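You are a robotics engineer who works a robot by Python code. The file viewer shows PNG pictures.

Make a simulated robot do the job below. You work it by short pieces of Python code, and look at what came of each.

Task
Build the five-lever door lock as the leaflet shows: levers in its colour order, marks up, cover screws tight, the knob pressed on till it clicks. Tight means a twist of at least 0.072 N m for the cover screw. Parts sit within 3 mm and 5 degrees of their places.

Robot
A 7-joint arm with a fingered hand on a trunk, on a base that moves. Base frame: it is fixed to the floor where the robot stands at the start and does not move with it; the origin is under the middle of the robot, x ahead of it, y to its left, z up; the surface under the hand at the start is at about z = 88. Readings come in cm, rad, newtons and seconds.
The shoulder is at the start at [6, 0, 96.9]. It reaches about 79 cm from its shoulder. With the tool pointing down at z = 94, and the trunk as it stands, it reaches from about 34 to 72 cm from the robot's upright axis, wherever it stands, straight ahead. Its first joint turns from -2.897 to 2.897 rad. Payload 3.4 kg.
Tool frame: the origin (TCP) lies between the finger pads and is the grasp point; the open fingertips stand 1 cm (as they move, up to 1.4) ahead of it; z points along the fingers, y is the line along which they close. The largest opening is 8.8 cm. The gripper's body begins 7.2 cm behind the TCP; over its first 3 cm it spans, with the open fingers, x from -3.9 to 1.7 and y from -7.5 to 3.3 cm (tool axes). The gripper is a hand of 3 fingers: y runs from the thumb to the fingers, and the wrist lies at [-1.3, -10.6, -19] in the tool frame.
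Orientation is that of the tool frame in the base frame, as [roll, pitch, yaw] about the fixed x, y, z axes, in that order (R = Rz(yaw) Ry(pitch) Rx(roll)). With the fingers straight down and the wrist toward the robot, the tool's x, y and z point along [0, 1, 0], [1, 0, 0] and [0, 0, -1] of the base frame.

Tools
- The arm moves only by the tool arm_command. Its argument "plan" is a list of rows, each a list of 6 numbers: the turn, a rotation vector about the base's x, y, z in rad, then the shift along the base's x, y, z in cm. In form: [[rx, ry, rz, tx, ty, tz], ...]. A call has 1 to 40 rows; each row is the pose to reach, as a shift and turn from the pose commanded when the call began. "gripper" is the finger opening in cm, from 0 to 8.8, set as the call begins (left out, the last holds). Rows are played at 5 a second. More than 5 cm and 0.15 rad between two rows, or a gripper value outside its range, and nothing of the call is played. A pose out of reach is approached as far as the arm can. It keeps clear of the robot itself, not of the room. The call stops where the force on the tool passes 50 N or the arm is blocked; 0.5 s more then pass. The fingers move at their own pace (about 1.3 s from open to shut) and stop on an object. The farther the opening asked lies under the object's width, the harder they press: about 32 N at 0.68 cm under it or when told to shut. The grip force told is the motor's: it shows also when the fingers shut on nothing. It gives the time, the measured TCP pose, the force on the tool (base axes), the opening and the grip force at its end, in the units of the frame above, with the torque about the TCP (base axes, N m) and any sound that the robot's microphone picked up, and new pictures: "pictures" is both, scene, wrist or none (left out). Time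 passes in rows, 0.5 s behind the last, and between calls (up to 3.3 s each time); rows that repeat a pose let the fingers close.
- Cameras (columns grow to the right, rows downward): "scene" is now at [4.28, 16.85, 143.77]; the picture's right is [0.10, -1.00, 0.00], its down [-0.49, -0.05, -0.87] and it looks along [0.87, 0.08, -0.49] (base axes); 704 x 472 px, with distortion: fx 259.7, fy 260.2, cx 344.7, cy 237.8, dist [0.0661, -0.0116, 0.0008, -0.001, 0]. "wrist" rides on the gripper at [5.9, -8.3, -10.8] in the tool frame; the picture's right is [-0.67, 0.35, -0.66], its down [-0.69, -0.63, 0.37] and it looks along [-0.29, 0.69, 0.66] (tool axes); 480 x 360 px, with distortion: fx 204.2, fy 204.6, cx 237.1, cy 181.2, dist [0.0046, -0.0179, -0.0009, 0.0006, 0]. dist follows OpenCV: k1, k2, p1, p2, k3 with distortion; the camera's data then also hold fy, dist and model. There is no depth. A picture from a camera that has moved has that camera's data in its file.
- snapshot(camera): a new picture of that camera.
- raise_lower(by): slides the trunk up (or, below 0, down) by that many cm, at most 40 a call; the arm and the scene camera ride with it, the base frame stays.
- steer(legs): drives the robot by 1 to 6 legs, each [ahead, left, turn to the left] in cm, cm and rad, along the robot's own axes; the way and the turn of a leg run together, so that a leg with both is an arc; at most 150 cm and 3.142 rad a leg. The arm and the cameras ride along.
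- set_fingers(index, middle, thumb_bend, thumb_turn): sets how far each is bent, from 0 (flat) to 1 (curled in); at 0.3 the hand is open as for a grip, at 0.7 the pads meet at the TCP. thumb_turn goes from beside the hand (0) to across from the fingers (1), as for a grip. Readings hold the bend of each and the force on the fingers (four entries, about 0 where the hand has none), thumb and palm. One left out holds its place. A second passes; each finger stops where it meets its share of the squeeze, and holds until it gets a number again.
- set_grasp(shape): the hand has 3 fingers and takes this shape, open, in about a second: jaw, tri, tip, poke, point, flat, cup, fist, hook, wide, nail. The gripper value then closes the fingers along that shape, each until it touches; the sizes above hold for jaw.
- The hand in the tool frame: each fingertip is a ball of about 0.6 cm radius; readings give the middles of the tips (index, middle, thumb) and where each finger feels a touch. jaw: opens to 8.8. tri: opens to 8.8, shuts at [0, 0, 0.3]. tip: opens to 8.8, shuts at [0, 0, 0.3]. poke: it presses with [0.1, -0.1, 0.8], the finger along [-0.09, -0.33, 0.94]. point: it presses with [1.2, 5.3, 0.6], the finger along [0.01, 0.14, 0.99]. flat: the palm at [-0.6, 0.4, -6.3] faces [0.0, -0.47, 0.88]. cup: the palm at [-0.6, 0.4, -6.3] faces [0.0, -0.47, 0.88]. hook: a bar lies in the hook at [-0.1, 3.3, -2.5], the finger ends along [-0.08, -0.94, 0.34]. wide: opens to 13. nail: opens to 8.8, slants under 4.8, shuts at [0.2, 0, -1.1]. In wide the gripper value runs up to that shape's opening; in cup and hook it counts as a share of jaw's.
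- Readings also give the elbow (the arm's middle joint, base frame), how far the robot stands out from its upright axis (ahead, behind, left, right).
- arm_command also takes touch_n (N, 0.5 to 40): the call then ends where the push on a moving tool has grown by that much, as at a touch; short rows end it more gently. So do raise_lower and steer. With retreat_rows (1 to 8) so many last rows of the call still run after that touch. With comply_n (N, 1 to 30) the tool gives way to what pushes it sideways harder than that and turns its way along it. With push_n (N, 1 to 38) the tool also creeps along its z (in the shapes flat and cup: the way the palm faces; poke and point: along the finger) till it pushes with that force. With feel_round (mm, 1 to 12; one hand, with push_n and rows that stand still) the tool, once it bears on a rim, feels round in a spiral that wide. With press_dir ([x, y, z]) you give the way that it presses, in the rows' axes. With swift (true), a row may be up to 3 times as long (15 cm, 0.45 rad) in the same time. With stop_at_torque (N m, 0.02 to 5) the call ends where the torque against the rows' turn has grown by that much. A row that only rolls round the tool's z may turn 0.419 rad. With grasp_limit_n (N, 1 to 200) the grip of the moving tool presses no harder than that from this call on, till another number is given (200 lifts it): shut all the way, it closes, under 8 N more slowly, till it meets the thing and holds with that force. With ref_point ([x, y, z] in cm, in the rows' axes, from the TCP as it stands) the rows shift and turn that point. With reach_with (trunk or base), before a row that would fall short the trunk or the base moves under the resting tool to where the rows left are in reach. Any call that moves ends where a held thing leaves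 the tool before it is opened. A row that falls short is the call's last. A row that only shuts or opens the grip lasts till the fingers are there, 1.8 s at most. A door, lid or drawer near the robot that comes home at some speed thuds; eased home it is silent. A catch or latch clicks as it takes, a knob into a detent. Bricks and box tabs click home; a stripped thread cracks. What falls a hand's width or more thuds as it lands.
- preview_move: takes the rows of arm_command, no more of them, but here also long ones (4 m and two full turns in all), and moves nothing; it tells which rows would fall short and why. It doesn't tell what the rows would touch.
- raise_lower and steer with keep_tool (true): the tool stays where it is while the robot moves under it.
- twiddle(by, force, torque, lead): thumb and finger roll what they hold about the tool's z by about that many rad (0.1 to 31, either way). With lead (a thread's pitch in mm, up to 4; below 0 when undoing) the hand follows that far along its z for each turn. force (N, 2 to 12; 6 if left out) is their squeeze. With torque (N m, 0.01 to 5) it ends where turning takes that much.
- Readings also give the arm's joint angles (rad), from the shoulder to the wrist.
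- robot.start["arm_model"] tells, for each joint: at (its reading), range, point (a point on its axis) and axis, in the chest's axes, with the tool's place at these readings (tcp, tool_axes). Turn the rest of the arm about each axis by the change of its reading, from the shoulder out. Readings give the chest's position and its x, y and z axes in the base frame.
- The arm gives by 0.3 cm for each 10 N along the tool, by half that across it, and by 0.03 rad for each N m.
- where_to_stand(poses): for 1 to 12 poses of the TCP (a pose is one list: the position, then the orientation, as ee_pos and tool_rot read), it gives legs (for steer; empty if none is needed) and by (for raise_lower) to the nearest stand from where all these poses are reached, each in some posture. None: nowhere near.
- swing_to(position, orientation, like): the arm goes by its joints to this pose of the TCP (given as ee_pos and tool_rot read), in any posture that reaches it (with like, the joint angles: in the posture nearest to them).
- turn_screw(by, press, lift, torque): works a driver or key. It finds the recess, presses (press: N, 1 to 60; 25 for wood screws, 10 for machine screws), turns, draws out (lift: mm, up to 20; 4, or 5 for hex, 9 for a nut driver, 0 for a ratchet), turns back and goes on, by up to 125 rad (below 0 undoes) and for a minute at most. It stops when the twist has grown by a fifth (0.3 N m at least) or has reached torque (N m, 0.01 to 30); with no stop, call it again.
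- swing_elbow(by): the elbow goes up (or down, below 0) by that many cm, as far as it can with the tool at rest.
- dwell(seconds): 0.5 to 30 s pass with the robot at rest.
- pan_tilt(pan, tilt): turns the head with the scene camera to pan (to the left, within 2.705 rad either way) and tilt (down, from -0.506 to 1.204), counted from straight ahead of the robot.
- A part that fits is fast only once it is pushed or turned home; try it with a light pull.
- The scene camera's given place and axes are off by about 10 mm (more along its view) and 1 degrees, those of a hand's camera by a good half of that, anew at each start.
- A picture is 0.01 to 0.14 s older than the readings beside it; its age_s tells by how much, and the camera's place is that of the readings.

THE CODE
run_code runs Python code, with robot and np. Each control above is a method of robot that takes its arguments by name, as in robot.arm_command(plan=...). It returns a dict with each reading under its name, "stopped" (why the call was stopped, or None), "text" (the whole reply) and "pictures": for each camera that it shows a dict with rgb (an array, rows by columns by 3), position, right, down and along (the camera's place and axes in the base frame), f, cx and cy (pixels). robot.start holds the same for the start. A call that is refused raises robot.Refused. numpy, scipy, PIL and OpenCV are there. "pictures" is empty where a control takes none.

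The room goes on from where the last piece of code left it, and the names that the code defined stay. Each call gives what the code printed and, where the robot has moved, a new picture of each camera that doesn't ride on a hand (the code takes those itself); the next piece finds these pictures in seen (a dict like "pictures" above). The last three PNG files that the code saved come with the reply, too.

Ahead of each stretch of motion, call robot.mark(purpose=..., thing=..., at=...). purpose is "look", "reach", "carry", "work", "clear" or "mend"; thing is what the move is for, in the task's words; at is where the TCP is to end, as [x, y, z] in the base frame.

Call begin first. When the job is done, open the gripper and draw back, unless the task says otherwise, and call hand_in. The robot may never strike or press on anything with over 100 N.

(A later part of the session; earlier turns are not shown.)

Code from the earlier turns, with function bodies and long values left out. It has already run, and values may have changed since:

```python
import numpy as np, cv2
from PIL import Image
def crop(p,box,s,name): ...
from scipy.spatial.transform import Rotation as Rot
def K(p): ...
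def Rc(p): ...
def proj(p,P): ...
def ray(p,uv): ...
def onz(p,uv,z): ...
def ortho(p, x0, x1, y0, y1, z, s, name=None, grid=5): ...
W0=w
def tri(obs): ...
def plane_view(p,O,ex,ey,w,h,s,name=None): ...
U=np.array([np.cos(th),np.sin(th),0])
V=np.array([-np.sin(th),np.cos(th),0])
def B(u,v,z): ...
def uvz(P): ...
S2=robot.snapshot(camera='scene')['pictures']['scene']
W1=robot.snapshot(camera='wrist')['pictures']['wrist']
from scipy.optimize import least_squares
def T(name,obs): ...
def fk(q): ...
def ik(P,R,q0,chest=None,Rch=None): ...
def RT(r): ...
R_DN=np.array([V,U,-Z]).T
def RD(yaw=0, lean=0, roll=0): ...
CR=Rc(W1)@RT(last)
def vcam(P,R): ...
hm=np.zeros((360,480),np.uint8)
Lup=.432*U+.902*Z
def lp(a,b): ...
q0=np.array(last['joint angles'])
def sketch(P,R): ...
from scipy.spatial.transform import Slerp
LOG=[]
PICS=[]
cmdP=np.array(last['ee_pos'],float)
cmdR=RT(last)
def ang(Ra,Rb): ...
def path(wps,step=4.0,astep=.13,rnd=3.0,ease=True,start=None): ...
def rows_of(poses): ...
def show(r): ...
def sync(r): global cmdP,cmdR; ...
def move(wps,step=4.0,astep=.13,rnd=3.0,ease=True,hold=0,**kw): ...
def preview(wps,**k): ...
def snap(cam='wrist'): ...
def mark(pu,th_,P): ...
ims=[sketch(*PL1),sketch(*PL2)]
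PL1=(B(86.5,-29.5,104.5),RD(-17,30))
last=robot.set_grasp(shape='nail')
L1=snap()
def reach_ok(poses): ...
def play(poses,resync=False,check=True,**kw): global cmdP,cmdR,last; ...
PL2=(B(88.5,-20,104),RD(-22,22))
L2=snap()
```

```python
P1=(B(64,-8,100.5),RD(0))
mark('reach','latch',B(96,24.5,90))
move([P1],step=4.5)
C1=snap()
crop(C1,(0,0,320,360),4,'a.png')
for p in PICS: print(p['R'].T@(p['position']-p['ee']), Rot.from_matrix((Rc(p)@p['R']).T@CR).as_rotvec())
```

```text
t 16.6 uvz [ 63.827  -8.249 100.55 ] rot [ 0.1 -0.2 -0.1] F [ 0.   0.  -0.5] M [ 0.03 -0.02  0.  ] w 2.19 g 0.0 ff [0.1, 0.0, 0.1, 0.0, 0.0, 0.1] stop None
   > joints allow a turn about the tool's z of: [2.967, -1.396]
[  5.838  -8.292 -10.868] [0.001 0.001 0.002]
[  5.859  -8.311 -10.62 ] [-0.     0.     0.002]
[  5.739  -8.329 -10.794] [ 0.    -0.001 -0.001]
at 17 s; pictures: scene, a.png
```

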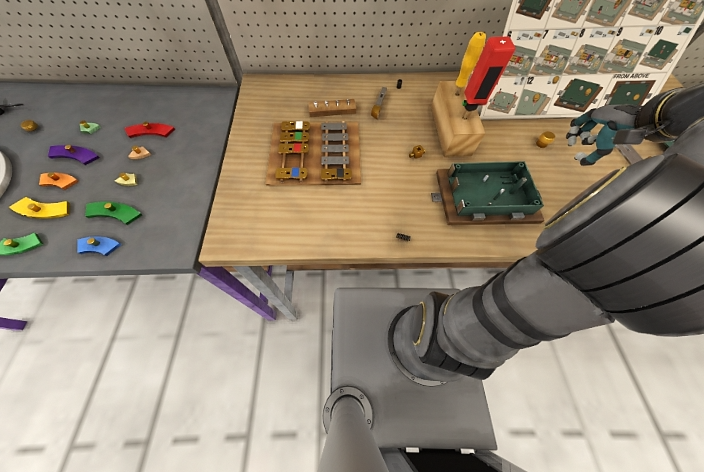

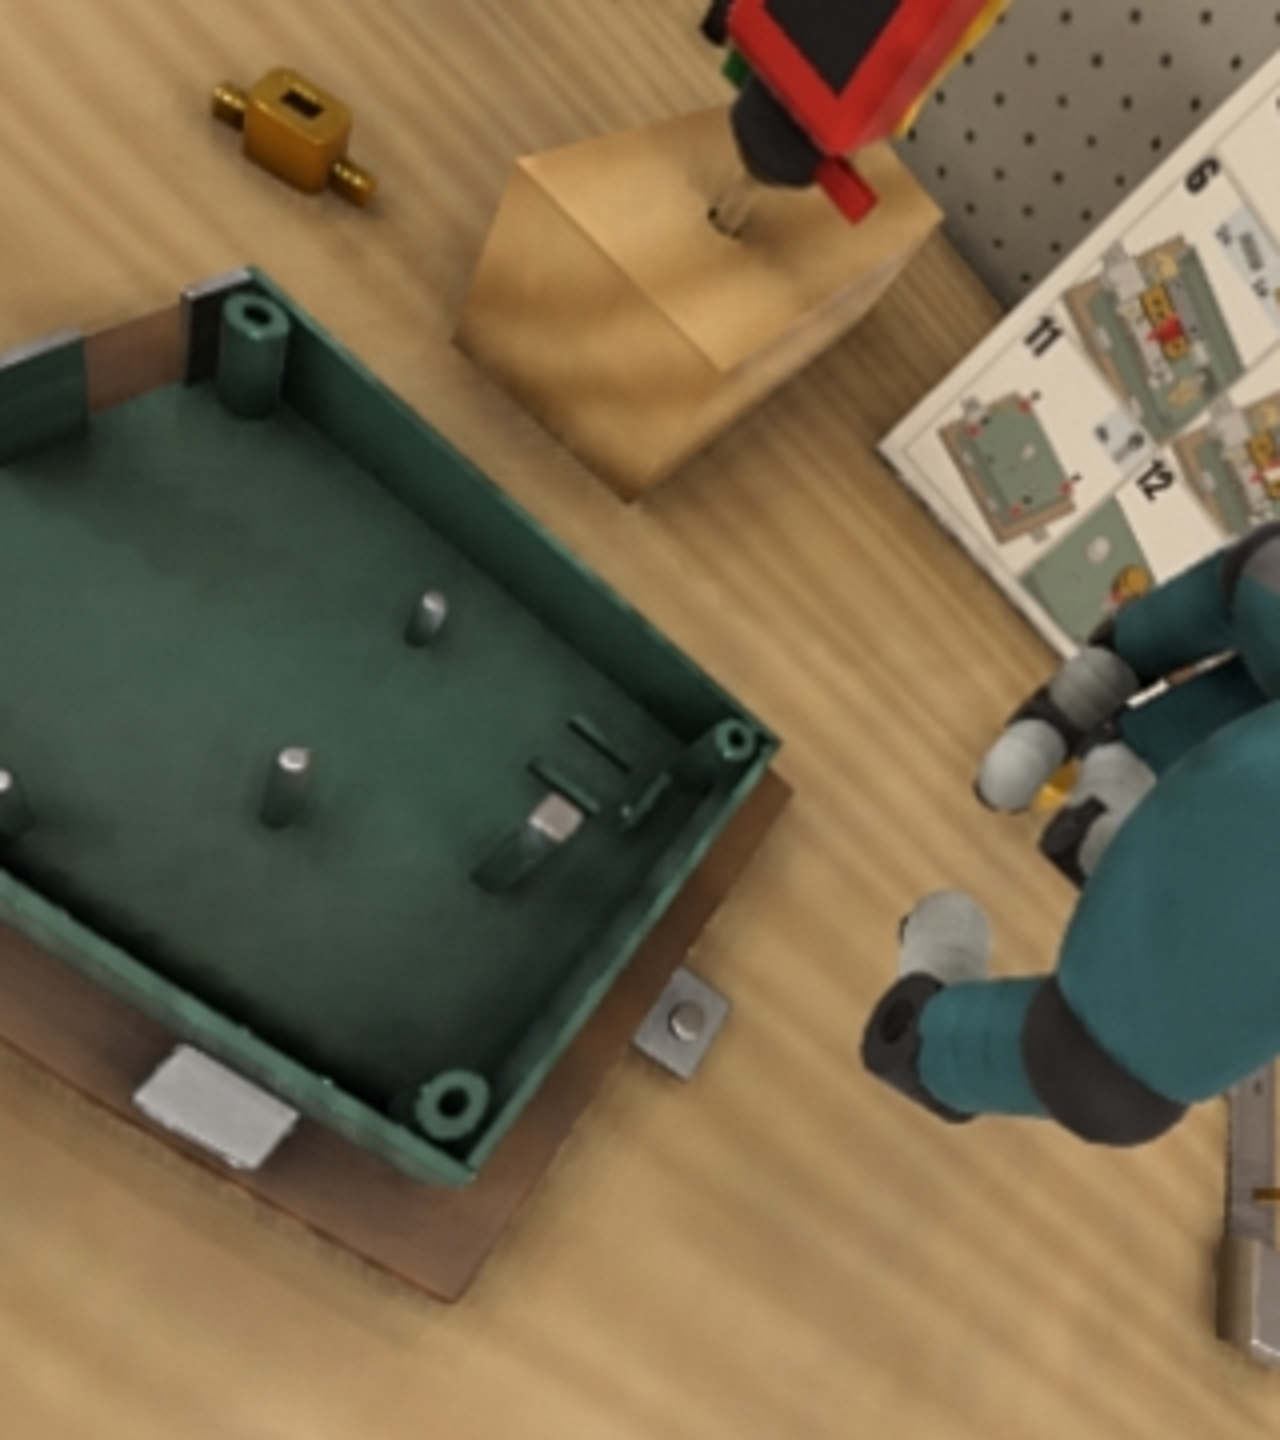

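```python
move([(B(63,1,100.5),RD(28))],step=4.5)
C2=snap()
move([(B(71,17,101),RD(55))],step=4.5)
C3=snap()
crop(C2,(0,0,320,360),4,'a.png')
crop(C3,(0,0,360,360),4,'b.png')
for p in PICS[-2:]: print(p['R'].T@(p['position']-p['ee']), Rot.from_matrix((Rc(p)@p['R']).T@CR).as_rotvec())
```

```text
t 18.2 uvz [ 62.898   0.993 100.37 ] rot [-0.2 -0.1 27.8] F [ 0.1  0.5 -0.1] M [ 0.01  0.01 -0.02] w 2.19 g 0.0 ff [0.0, 0.1, 0.1, 0.1, 0.0, 0.0] stop None
   > joints allow a turn about the tool's z of: [3.316, -1.396]
t 19.8 uvz [ 70.912  16.903 100.96 ] rot [-0.2  0.1 55. ] F [0.4 0.2 0. ] M [ 0.01 -0.02 -0.01] w 2.19 g 0.0 ff [0.1, 0.1, 0.0, 0.0, 0.2, 0.0] stop None
   > joints allow a turn about the tool's z of: [3.142, -1.222]
[  5.94   -8.39  -10.737] [-0.001  0.001 -0.001]
[  5.817  -8.336 -10.862] [-0.     0.001 -0.002]
at 20 s; pictures: scene, a.png, b.png
```

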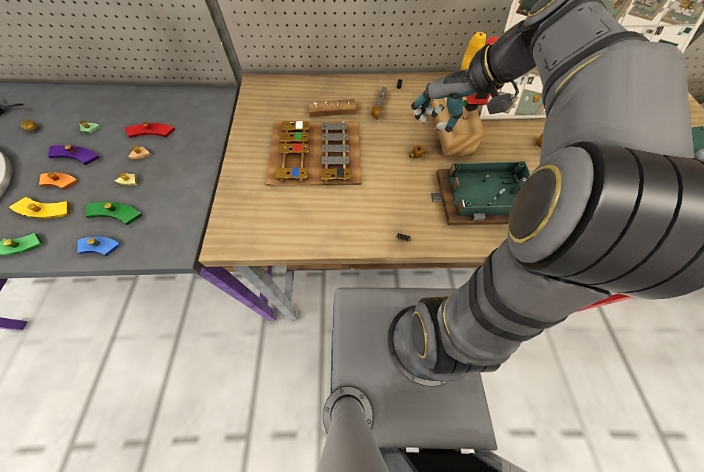

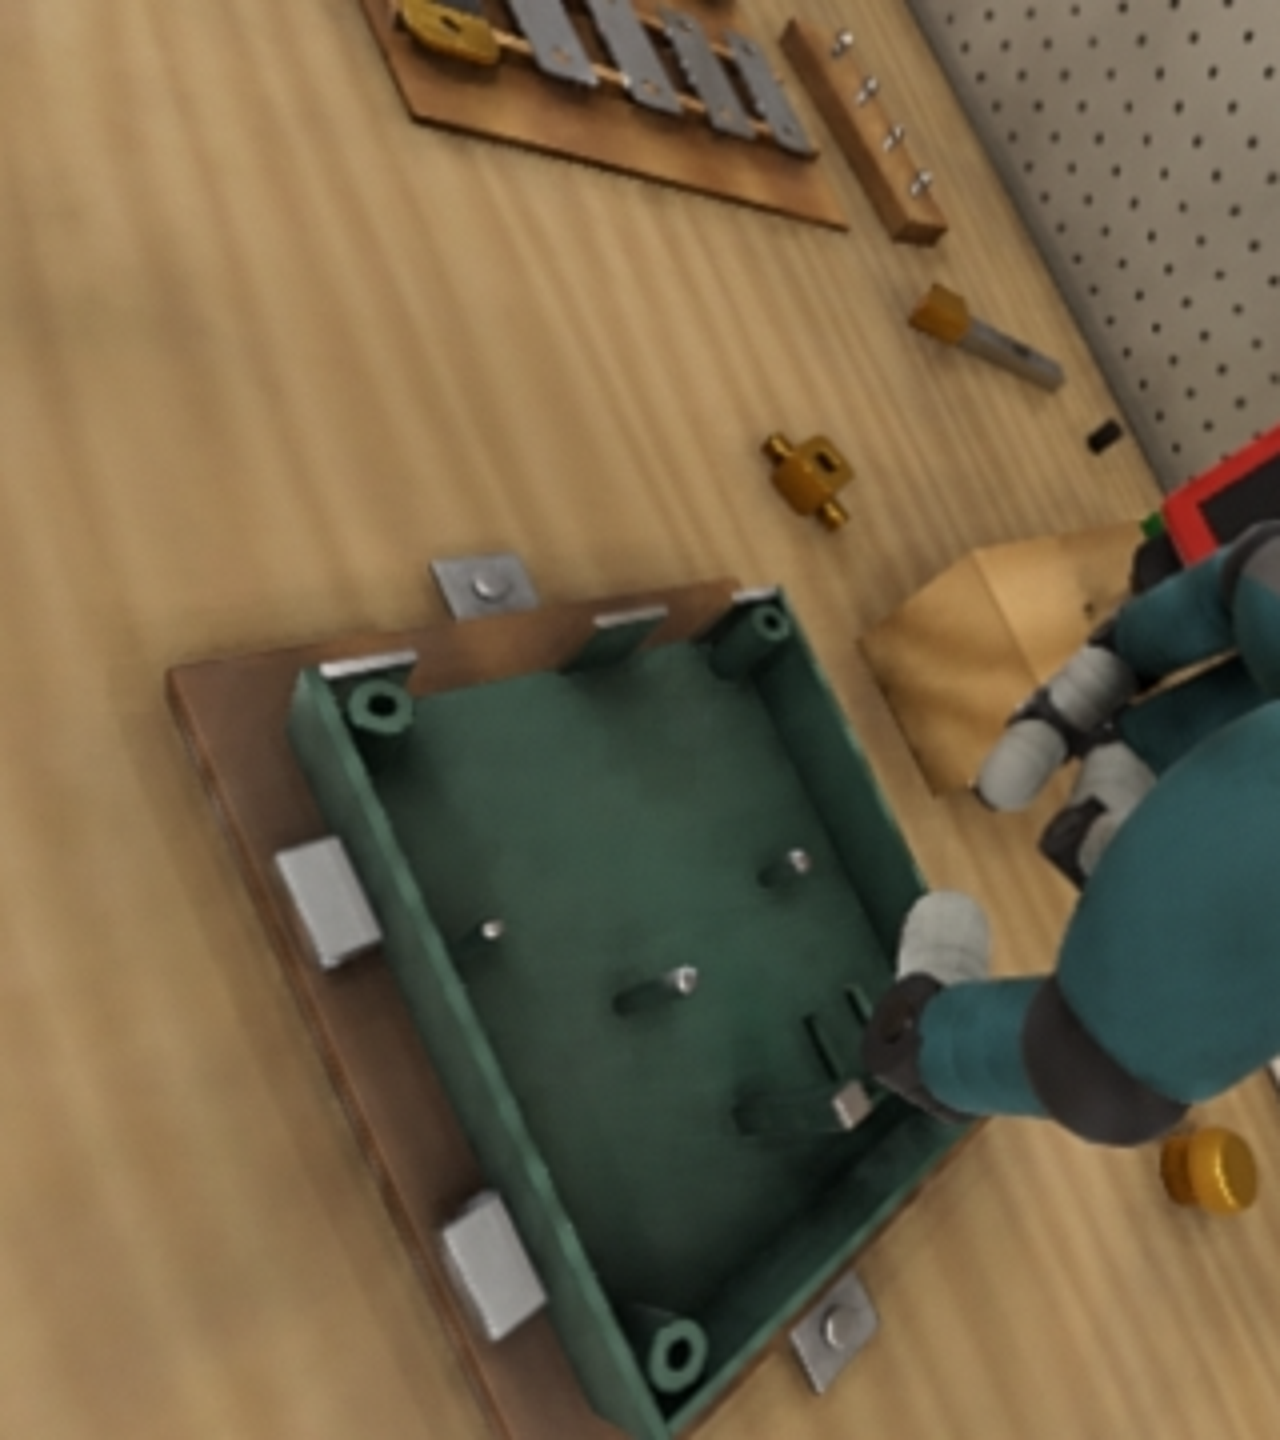

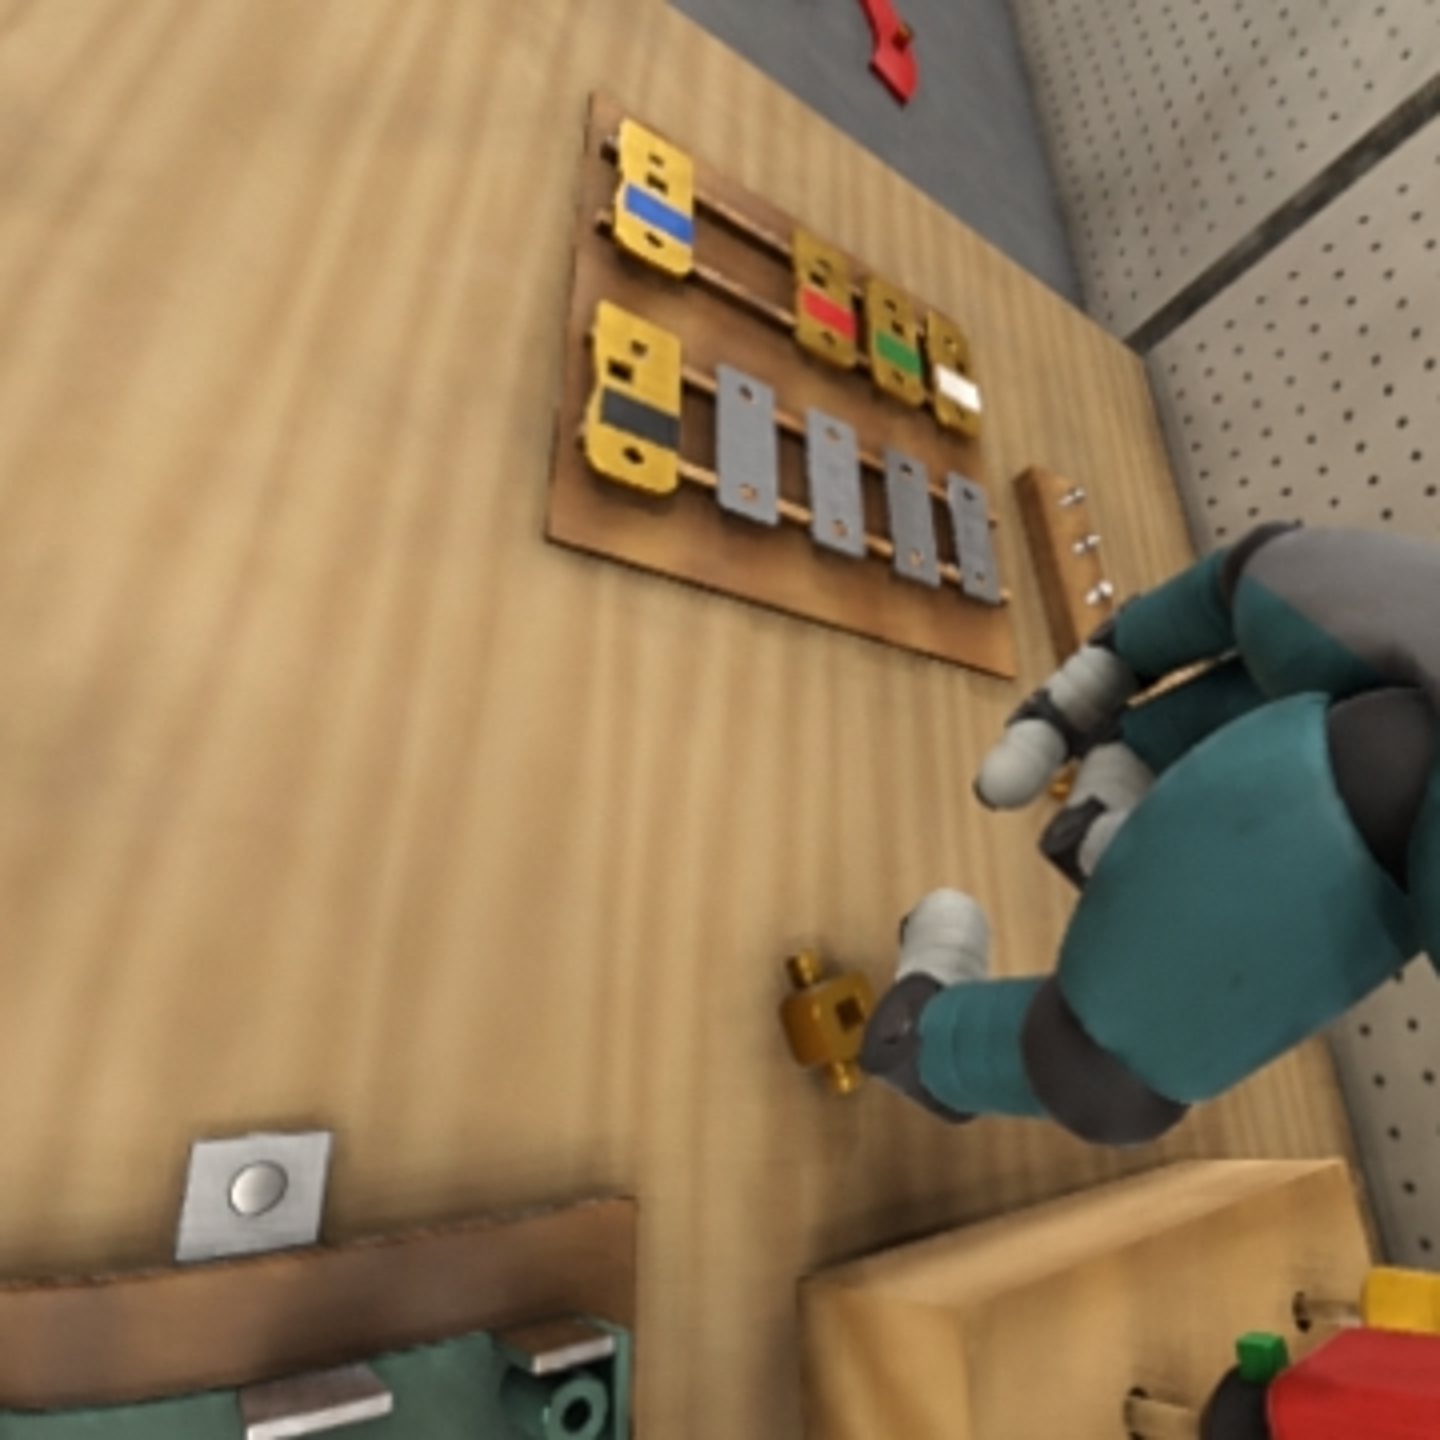

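```python
for p,r in((W0,robot.start),(W1,None)):
    p['cam']='wrist'
W0['ee']=np.array(robot.start['ee_pos']);W0['R']=RT(robot.start)
W1['ee']=np.array([49.04,-13.28,114.92]);W1['R']=Rot.from_euler('xyz',[3.139,0.003,1.568]).as_matrix()
W0['id']='W0';W1['id']='W1'
OBS={}
def ob(p,s,d,o=(0,0)):
    for k,v in d.items(): OBS.setdefault(k,{})[p['id']]=(p,np.array(v)/s-.5+np.array(o))
ob(C1,4,dict(bBL=(257,316),bBR=(735,740),bFR=(453,1102),pinL=(433,602),pinP=(294,759),post=(556,817),tabR=(686,1019),fol=(302,101),stFLt=(520,161),stFRt=(724,371),stFLb=(456,342),stFRb=(630,501),leafBL=(879,445),bdFR=(452,1299)))
ob(C2,4,dict(bBL=(772,624),bFL=(381,705),bFR=(679,1354),pinL=(798,860),pinP=(683,980),pinB=(491,930),post=(851,1105),tabR=(838,1327),tabL=(489,586),fol=(826,461),stFLt=(973,552),stFLb=(861,645),rkFR=(413,121),rkBR=(849,230),s1=(844,41),s2=(869,88),s3=(896,135),s4=(923,182),bdBL=(737,579)))
ob(C3,4,dict(bBL=(575,1413),tabL=(258,1187),fol=(848,1013),stFLt=(965,1307),stFLb=(802,1280),rkFR=(545,540),rkBR=(1016,679),s1=(1076,495),s2=(1091,543),s3=(1103,591),bdBL=(636,1199)))
crop(W0,(0,0,200,180),7,'a.png')
def patches(names,half=1.5,s=50,name='b.png',X=None,cams=None):
    rows=[]
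    for k in names:
        row=[];Xk=(X or XP)[k]
        for p in (cams or [v[0] for v in OBS[k].values()]):
            c=cal(p);im=plane_view(c,Xk+half*U+half*V,-V,-U,2*half,2*half,s);m=int(half*s)
            cv2.drawMarker(im,(m,m),(255,0,0),0,9);cv2.putText(im,'%s %s'%(k,p['id']),(2,12),0,.4,(255,255,0));row.append(im)
        rows.append(row)
    n=max(len(r) for r in rows);z=np.zeros_like(rows[0][0])
    Image.fromarray(np.hstack([np.vstack(r+[z]*(n-len(r))) for r in rows])).save(name)
def fitcal(src,sig=.05,sigr=.0015,tips=()):
    names=[k for k in OBS if len(OBS[k])>1];ids={}
    for k in names:
        for i,(p,_) in OBS[k].items(): ids[i]=p
    il=list(ids)
    def base(p):
        if src=='cam': R=Rc(p).T@CR0; return p['position']-R@CP0,R
        return p['ee'],p['R']
    bs={i:base(ids[i]) for i in il}
    X0=np.array([tri(list(OBS[k].values()))[0] for k in names])
    def cams(x):
        out={}
        for j,i in enumerate(il):
            d=x[6+6*j:12+6*j];P,R=bs[i];R=Rot.from_rotvec(d[3:]).as_matrix()@R;P=P+d[:3]
            c=dict(ids[i]);c['position']=P+R@(CP0+x[:3]);c['right'],c['down'],c['along']=CR0@Rot.from_rotvec(x[3:6]).as_matrix().T@R.T;out[i]=c
        return out
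    def f(x):
        cs=cams(x);X=x[6+6*len(il):].reshape(-1,3);e=[]
        for i in il:
            js=[j for j,k in enumerate(names) if i in OBS[k]]
            e.append(((proj(cs[i],X[js])-np.array([OBS[names[j]][i][1] for j in js]))/.4).ravel())
        c=dict(W1);c['position']=CP0+x[:3];c['right'],c['down'],c['along']=CR0@Rot.from_rotvec(x[3:6]).as_matrix().T
        for Xt,uv in tips: e.append((proj(c,Xt)-uv)/.7)
        return np.r_[np.concatenate(e),x[:3]/.5,x[3:6]/.01,(x[6:6+6*len(il)].reshape(-1,6)/np.array([sig]*3+[sigr]*3)).ravel()]
    s=least_squares(f,np.r_[np.zeros(6+6*len(il)),X0.ravel()],loss='soft_l1',f_scale=2)
    cov=np.linalg.inv(s.jac.T@s.jac)
    print(src,'cost',round(s.cost,1),'n',len(s.fun)-len(s.x),'dp',s.x[:3],'+-',np.sqrt(np.diag(cov))[:3],'dr deg',np.degrees(s.x[3:6]),'+-',np.degrees(np.sqrt(np.diag(cov))[3:6]))
    return s.x[:6],dict(zip(names,s.x[6+6*len(il):].reshape(-1,3))),dict(zip(il,s.x[6:6+6*len(il)].reshape(-1,6)))
CP0=np.mean([p['R'].T@(p['position']-p['ee']) for p in PICS+[W0,W1]],0)
CR0=Rot.from_matrix([Rc(p)@p['R'] for p in PICS+[W0,W1]]).mean().as_matrix();print(CP0)
for src in('cam','ee'):
    for sig in(.005,.06): x,XP,dd=fitcal(src,sig,sig*.02)
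for k in XP: print(k,uvz(XP[k]))
```

```text
[  5.823  -8.324 -10.788]
cam cost 11.5 n 24 dp [-0.509 -0.425  0.01 ] +- [0.087 0.128 0.5  ] dr deg [0.017 0.221 1.899] +- [0.261 0.154 0.187]
cam cost 9.5 n 24 dp [-0.319 -0.21   0.008] +- [0.194 0.218 0.5  ] dr deg [0.024 0.234 0.991] +- [0.329 0.223 0.508]
ee cost 8.9 n 24 dp [-0.23  -0.116  0.009] +- [0.085 0.127 0.5  ] dr deg [0.167 0.144 0.821] +- [0.257 0.152 0.184]
ee cost 7.7 n 24 dp [-0.13  -0.039  0.005] +- [0.183 0.201 0.5  ] dr deg [0.123 0.151 0.385] +- [0.33  0.222 0.422]
bBL [67.931  8.55  93.255]
bFR [58.207 -5.298 93.303]
pinL [66.324  2.104 91.869]
pinP [61.182  0.854 93.499]
post [62.725 -3.145 95.017]
tabR [63.236 -9.466 89.11 ]
fol [76.189 15.571 90.574]
stFLt [75.417  8.856 95.495]
stFLb [75.553  8.78  88.574]
tabL [62.939 12.755 88.87 ]
rkFR [66.935 30.109 88.584]
rkBR [88.02  30.669 88.659]
s1 [92.488 42.086 91.012]
s2 [93.126 39.325 90.838]
s3 [93.559 36.434 90.741]
bdBL [70.287 11.569 89.833]
at 20 s; pictures: a.png
```

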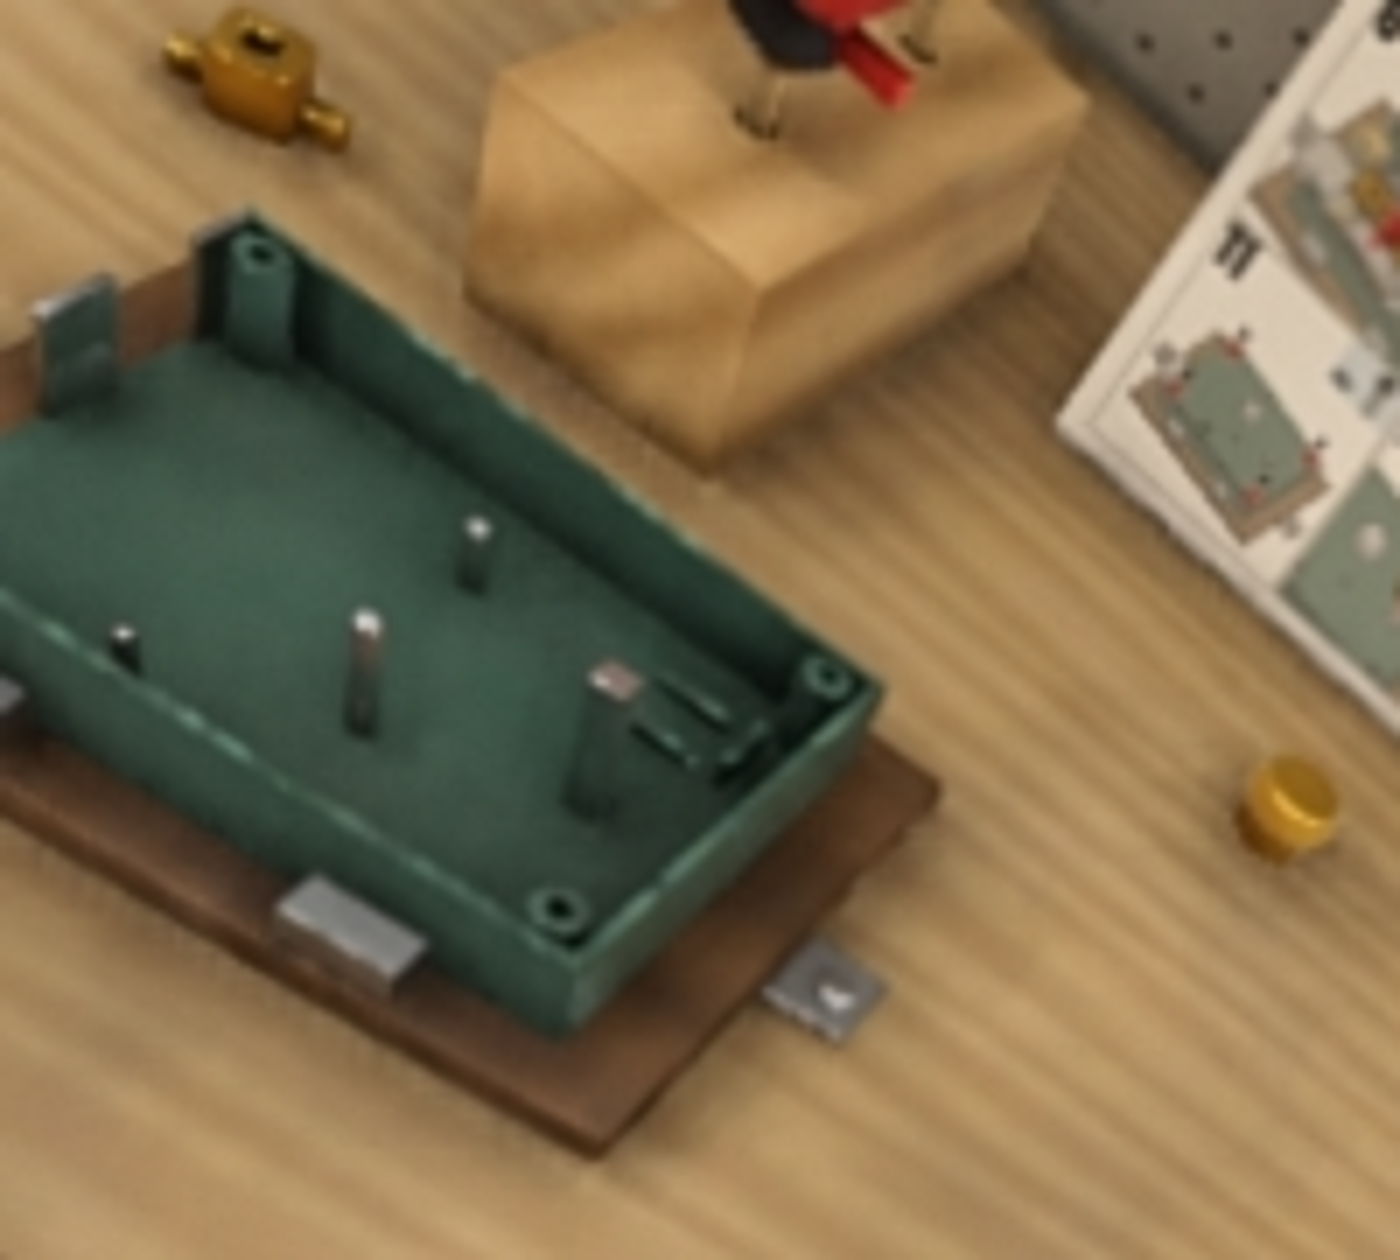

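```python
ob(W0,7,dict(bBL=(261,254),bBR=(826,676),bFR=(559,907),pinL=(478,527),pinP=(367,622),pinB=(123,634),post=(616,679),tabR=(830,990),fol=(261,41),stFLt=(502,76),stFRt=(761,290),stFLb=(466,292),stFRb=(708,474),leafBL=(1057,425),bdFR=(600,1150)))
XC=np.zeros(6)
def basepose(p):
    R1=Rc(p).T@CR0;P1=p['position']-R1@CP0
    return P1,R1
def cal(p):
    if p.get('cam')!='wrist': return p
    P1,R1=basepose(p)
    R=Rot.from_matrix([R1,p['R']]).mean().as_matrix();P=(P1+p['ee'])/2
    if p.get('fix') is not None: P,R=p['fix']
    c=dict(p);c['position']=P+R@(CP0+XC[:3]);c['right'],c['down'],c['along']=CR0@Rot.from_rotvec(XC[3:6]).as_matrix().T@R.T;c['cam']='done';return c
hm2=cv2.dilate(hm,np.ones((15,15),np.uint8));cv2.fillPoly(hm2,[np.array([[205,215],[300,200],[310,295],[205,295]],np.int32)],1)
def rect(p,O,ex,ey,w,h,s):
    c=cal(p);im=cv2.cvtColor(plane_view(c,O,ex,ey,w,h,s),cv2.COLOR_RGB2GRAY).astype(np.float32)
    m=dict(c);m['rgb']=((hm2==0)*255).astype(np.uint8);mk=plane_view(m,O,ex,ey,w,h,s)>250
    return im,mk
def automatch(tag,ps,O,ex,ey,w,h,s=12,hw=14,sr=14,n=30,thr=.8,blur=1.2):
    R_=[rect(p,O,ex,ey,w,h,s) for p in ps];R_=[(cv2.GaussianBlur(a,(0,0),blur),m) for a,m in R_]
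    im,mk=R_[0];er=cv2.erode(mk.astype(np.uint8),np.ones((2*hw+3,)*2,np.uint8),borderValue=0)
    fs=cv2.goodFeaturesToTrack(im,n,.02,int(2*s),mask=er,blockSize=9).reshape(-1,2).astype(int);cnt=0
    W_=lambda x,y:O+ex*(x+.5)/s+ey*(y+.5)/s
    for j,(x,y) in enumerate(fs):
        t=im[y-hw:y+hw+1,x-hw:x+hw+1];o={ps[0]['id']:(ps[0],proj(cal(ps[0]),W_(x,y)))}
        for p,(i2,m2) in zip(ps[1:],R_[1:]):
            a=hw+sr
            if y-a<0 or x-a<0 or y+a>=i2.shape[0] or x+a>=i2.shape[1]: continue
            c=cv2.matchTemplate(i2[y-a:y+a+1,x-a:x+a+1],t,cv2.TM_CCOEFF_NORMED);_,mx,_,(cx,cy)=cv2.minMaxLoc(c)
            if mx<thr or min(cx,cy)==0 or max(cx,cy)==2*sr: continue
            if not m2[y+cy-sr-hw:y+cy-sr+hw+1,x+cx-sr-hw:x+cx-sr+hw+1].all(): continue
            dx=.5*(c[cy,cx-1]-c[cy,cx+1])/(c[cy,cx-1]-2*mx+c[cy,cx+1]);dy=.5*(c[cy-1,cx]-c[cy+1,cx])/(c[cy-1,cx]-2*mx+c[cy+1,cx])
            o[p['id']]=(p,proj(cal(p),W_(x+cx-sr+dx,y+cy-sr+dy)))
        if len(o)>2: OBS['%s%d'%(tag,j)]=o;cnt+=1
    print(tag,cnt,{p['id']:sum(p['id'] in OBS[k] for k in OBS if k.startswith(tag)) for p in ps})
automatch('lf',[L2,L1,W0,W1,C1],lp(-2,30),-V,-Lup,44,32,n=45)
for src in('cam','ee'):
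    for sig in(.005,.06): x,XP,dd=fitcal(src,sig,sig*.02)
print(C1['tips'],robot.start['fingertips'])
def tipview(p,tips,box=(180,140,320,320),s=7,rad=.6):
    c=dict(W1);c['position']=CP0+XC[:3];c['right'],c['down'],c['along']=CR0@Rot.from_rotvec(XC[3:6]).as_matrix().T
    im=np.array(Image.fromarray(p['rgb']).crop(box).resize(((box[2]-box[0])*s,(box[3]-box[1])*s),Image.BICUBIC))
    for t in tips:
        t=np.array(t);d=t-c['position'];d/=np.linalg.norm(d);a=np.cross(d,[1,0,0]);a/=np.linalg.norm(a);b=np.cross(d,a)
        q=(proj(c,np.array([t+rad*(a*np.cos(k)+b*np.sin(k)) for k in np.linspace(0,6.28,24)]+[t]))+.5-box[:2])*s
        for u_ in q: cv2.circle(im,(int(u_[0]),int(u_[1])),1,(255,0,0),-1)
    return im
Image.fromarray(np.hstack([tipview(C3,C3['tips'],(200,160,300,310)),tipview(W0,robot.start['fingertips'],(175,160,285,310))])).save('a.png')
```

```text
lf 35 {1: 35, 0: 23, 'W0': 34, 'W1': 34, 2: 18}
cam cost 175.7 n 231 dp [-0.21   0.266 -0.084] +- [0.061 0.04  0.158] dr deg [0.528 0.499 0.358] +- [0.058 0.048 0.024]
cam cost 31.7 n 231 dp [-0.162  0.103  0.358] +- [0.142 0.086 0.291] dr deg [0.422 0.478 0.407] +- [0.119 0.109 0.091]
ee cost 64.9 n 231 dp [-0.302  0.169  0.223] +- [0.044 0.032 0.106] dr deg [0.403 0.566 0.413] +- [0.031 0.041 0.019]
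ee cost 27.5 n 231 dp [-0.129  0.109  0.225] +- [0.132 0.079 0.281] dr deg [0.39  0.455 0.415] +- [0.109 0.106 0.089]
[[ 0.13  1.68 -1.1 ]
 [-0.8  -0.38 -3.89]
 [ 0.13 -1.67 -1.07]] [[0.5, 4.98, 0.24], [-0.93, 5.0, 0.39], [0.05, -4.98, 0.09]]
at 20 s; pictures: a.png
```

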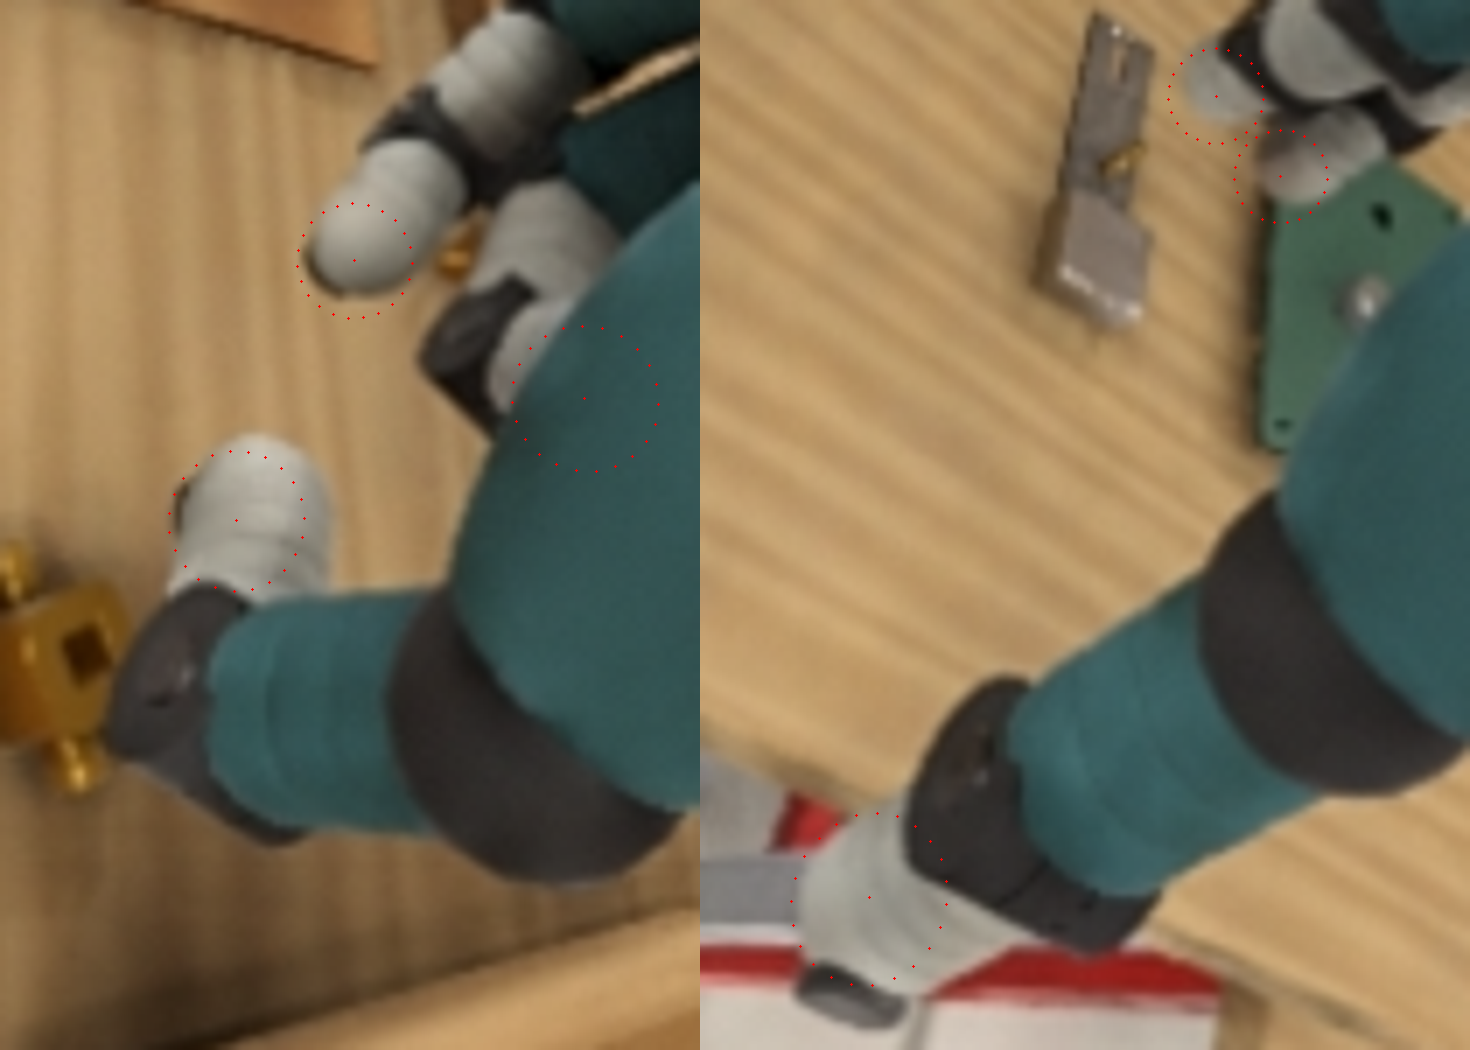

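```python
def cal(p):
    if p.get('cam')!='wrist': return p
    P,R=p['ee'],p['R']
    if p.get('fix') is not None: P,R=p['fix']
    c=dict(p);c['position']=P+R@(CP0+XC[:3]);c['right'],c['down'],c['along']=CR0@Rot.from_rotvec(XC[3:6]).as_matrix().T@R.T;c['cam']='done';return c
def refit(sig=.03,sigr=.0012,tips=()):
    global XC,XP
    XC,XP,dd=fitcal('ee',sig,sigr,tips)
    for k in OBS:
        for i,(p,_) in OBS[k].items():
            if i in dd: p['fix']=(p['ee']+dd[i][:3],Rot.from_rotvec(dd[i][3:]).as_matrix()@p['R'])
    return dd
dd=refit()
for i in dd: print(i,dd[i][:3],dd[i][3:]*1000)
for k in XP:
    if not k.startswith('lf'): print(k,uvz(XP[k]))
Image.fromarray(np.hstack([tipview(C3,C3['tips'],(200,160,300,310)),tipview(W0,robot.start['fingertips'],(175,160,285,310))])).save('a.png')
def top(p,u0,u1,v0,v1,z,s,name=None,grid=1,lab=2):
    im=plane_view(cal(p),B(u1,v1,z),-V,-U,v1-v0,u1-u0,s)
    if grid:
        for u in np.arange(np.ceil(u0/grid)*grid,u1,grid):
            y=int((u1-u)*s)
            if abs(u/lab-round(u/lab))<1e-6: cv2.putText(im,'%g'%u,(1,y+4),0,.42,(255,255,0),1)
            for v in np.arange(np.ceil(v0/grid)*grid,v1,grid): cv2.circle(im,(int((v1-v)*s),y),1,(0,255,255),-1)
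        for v in np.arange(np.ceil(v0/lab)*lab,v1,lab): cv2.putText(im,'%g'%v,(int((v1-v)*s)-7,12),0,.42,(255,255,0),1)
    if name: Image.fromarray(im).save(name)
    return im
Image.fromarray(np.hstack([top(p,55,71,-8,12,93.3,39) for p in(C1,C2)])).save('b.png')
Image.fromarray(np.hstack([top(p,55,71,-8,12,90.0,39) for p in(C1,C2)])).save('c.png')
```

```text
ee cost 30.6 n 231 dp [-0.134  0.092  0.312] +- [0.096 0.059 0.211] dr deg [0.391 0.454 0.411] +- [0.08  0.089 0.063]
2 [-0.047  0.024 -0.031] [-0.878  1.891  0.888]
3 [ 0.008 -0.014 -0.002] [ 0.349 -0.253 -0.954]
4 [0.006 0.002 0.01 ] [-0.182  0.016  0.296]
W0 [ 0.017 -0.001 -0.004] [-0.141 -0.092  0.439]
1 [ 0.021 -0.007  0.002] [-0.419 -0.651 -0.092]
W1 [ 0.005 -0.002  0.01 ] [ 0.124 -0.939 -0.257]
0 [-0.02  -0.001  0.012] [ 1.207  0.268 -0.068]
bBL [67.885  8.632 92.932]
bBR [68.156 -5.053 92.809]
bFR [58.211 -5.207 92.889]
pinL [66.245  2.201 91.615]
pinP [61.159  0.956 93.21 ]
post [62.761 -3.056 94.578]
tabR [63.258 -9.416 88.522]
fol [76.085 15.626 90.258]
stFLt [75.4    8.927 95.09 ]
stFRt [75.636  2.044 95.03 ]
stFLb [75.383  8.874 88.327]
stFRb [75.667  2.11  88.295]
leafBL [88.645 -2.251 88.351]
bdFR [55.901 -8.306 88.819]
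pinB [58.441  3.674 92.087]
tabL [62.867 12.833 88.631]
rkFR [66.831 30.053 88.409]
rkBR [87.713 30.555 88.382]
s1 [91.932 41.639 90.833]
s2 [92.637 38.992 90.608]
s3 [93.124 36.188 90.47 ]
bdBL [70.196 11.647 89.533]
at 20 s; pictures: a.png, b.png, c.png
```

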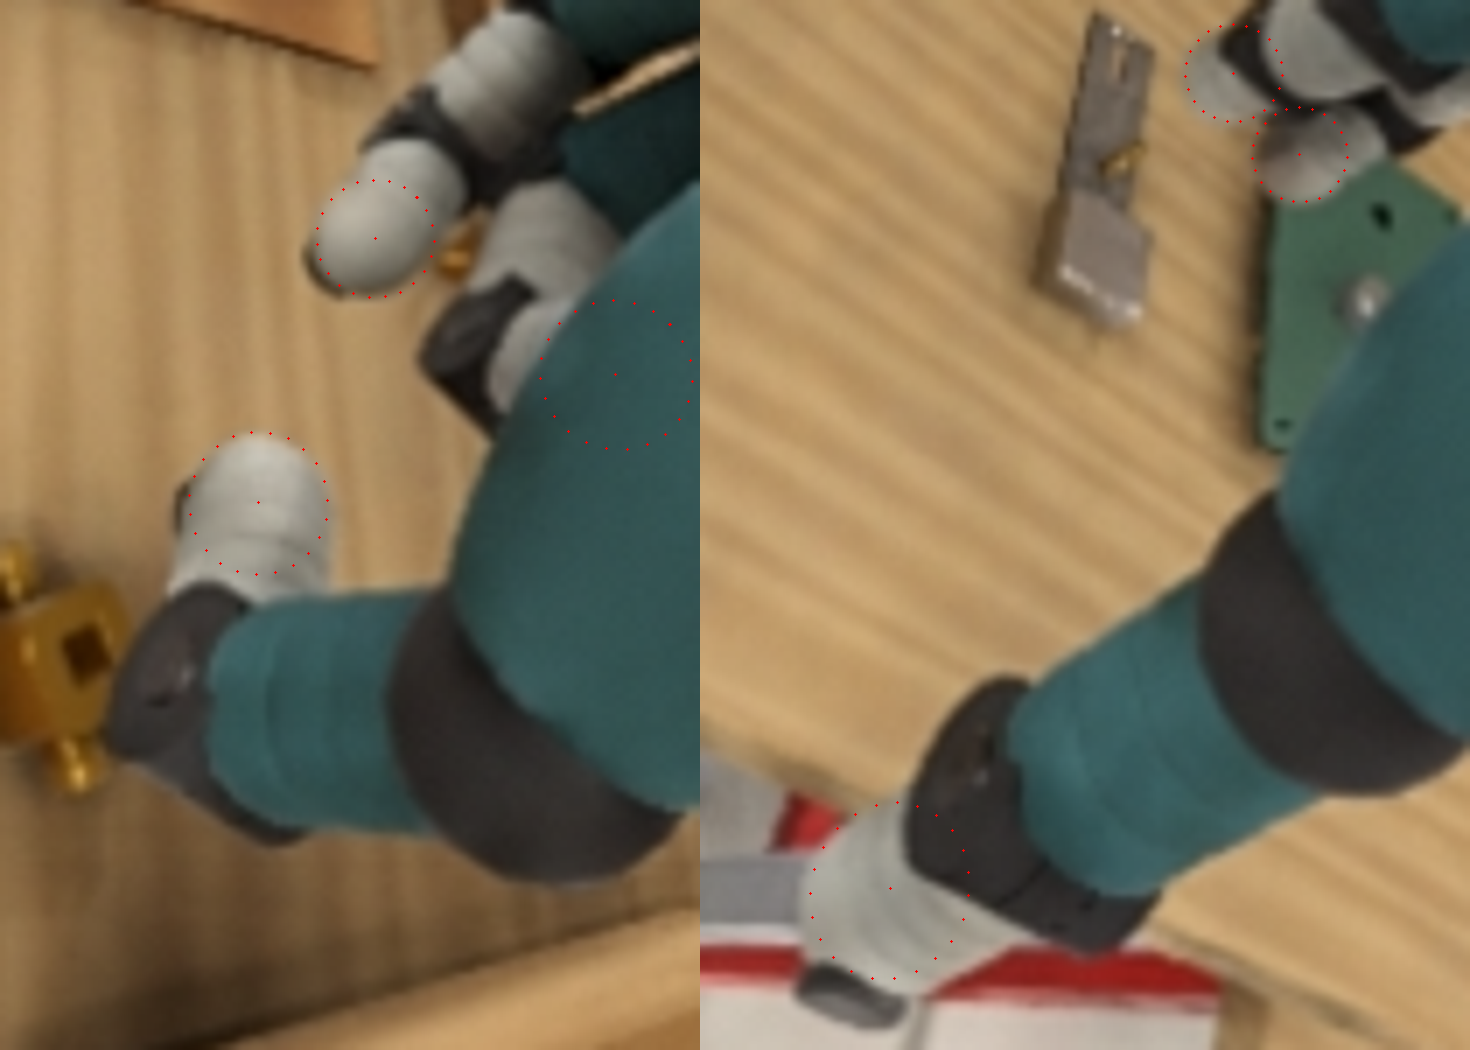

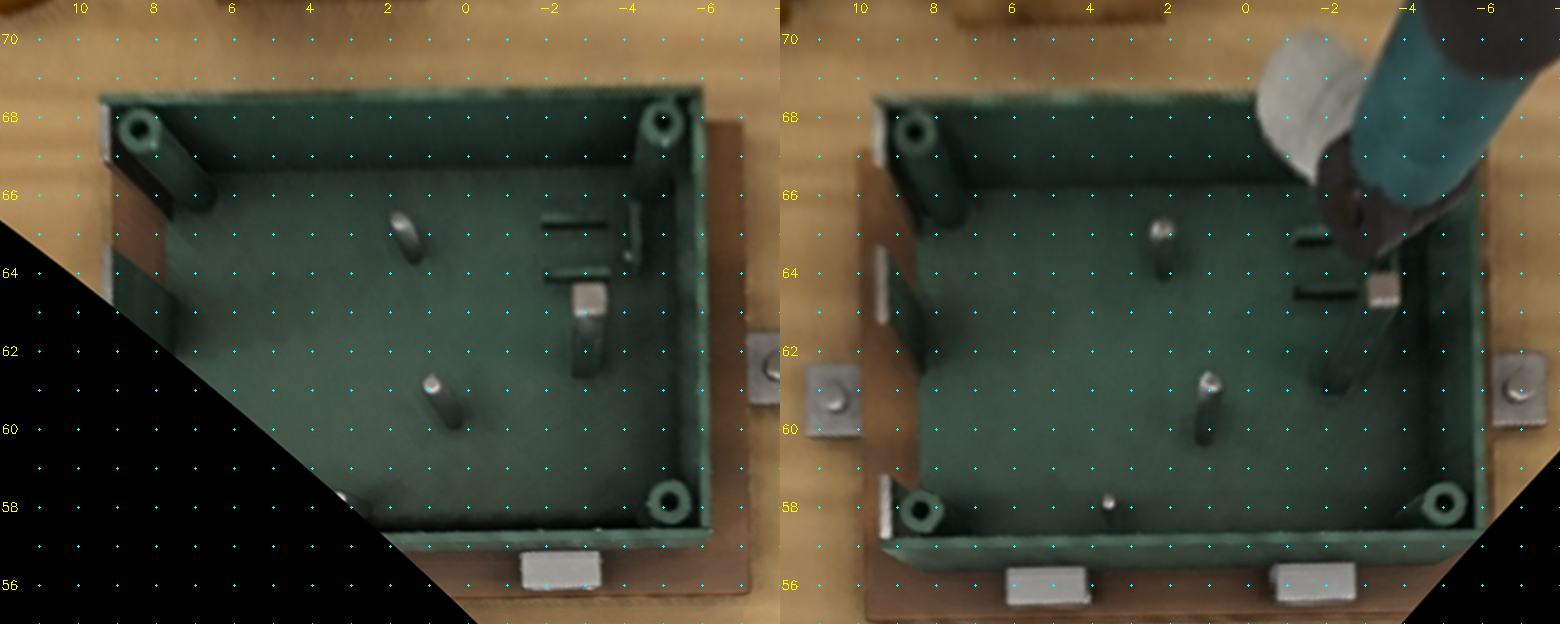

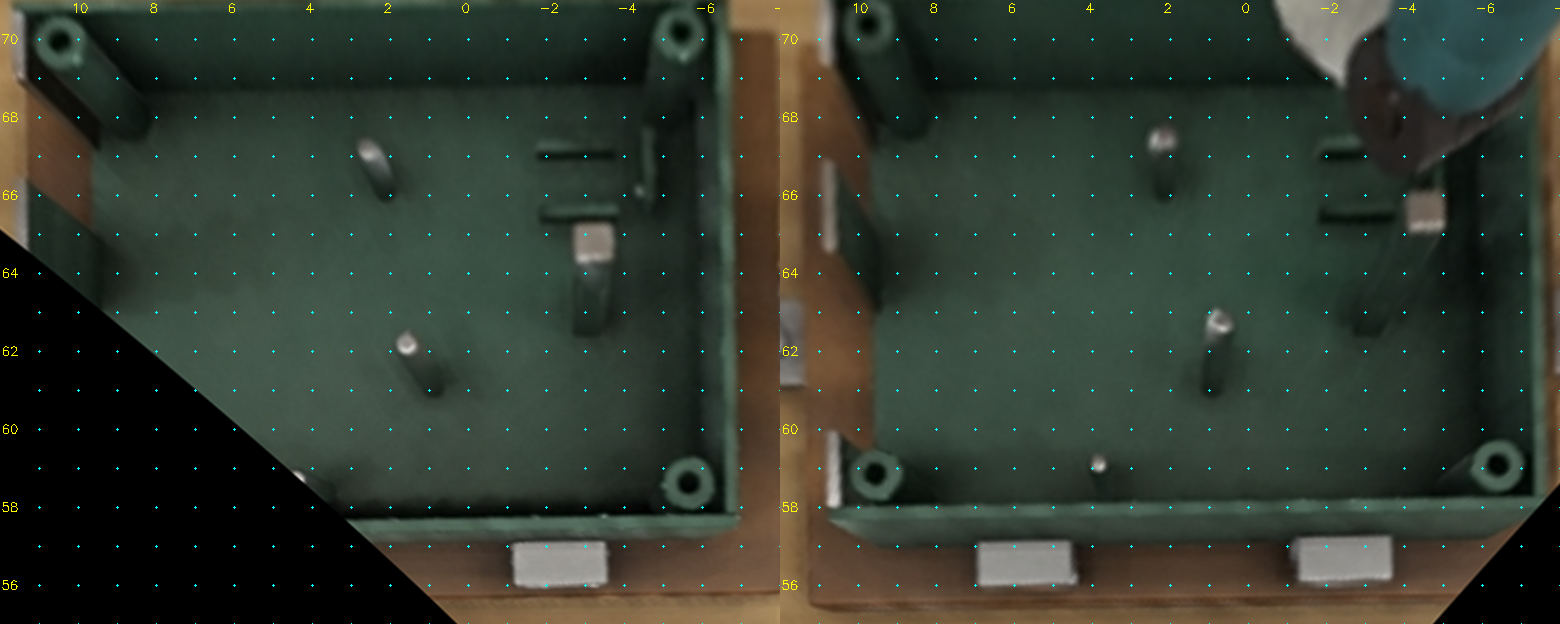

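```python
def toolcam(p):
    c=dict(p);c['position']=CP0+XC[:3];c['right'],c['down'],c['along']=CR0@Rot.from_rotvec(XC[3:6]).as_matrix().T;c['cam']='done';return c
def profile(p,x=0.1,s=45):
    im=plane_view(toolcam(p),[x,-7,-8],[0,1,0],[0,0,1],15,11,s)
    for y in range(-7,8):
        cv2.putText(im,'%d'%y,(int((y+7)*s)-4,12),0,.4,(255,255,0))
        for z in range(-8,3): cv2.circle(im,(int((y+7)*s),int((z+8)*s)),1,(255,0,0),-1)
    for z in range(-7,3): cv2.putText(im,'%d'%z,(2,int((z+8)*s)+4),0,.4,(255,255,0))
    return im
Image.fromarray(np.hstack([profile(C3),profile(W0)])).save('a.png')
S3=snap('scene');crop(S3,(390,40,540,150),9,'b.png')
Image.fromarray(np.hstack([top(S2,88,106,14,32,89.3,42),top(C2,88,106,14,32,89.3,42)])).save('c.png')
```

```text
at 20 s; pictures: a.png, b.png, c.png
```

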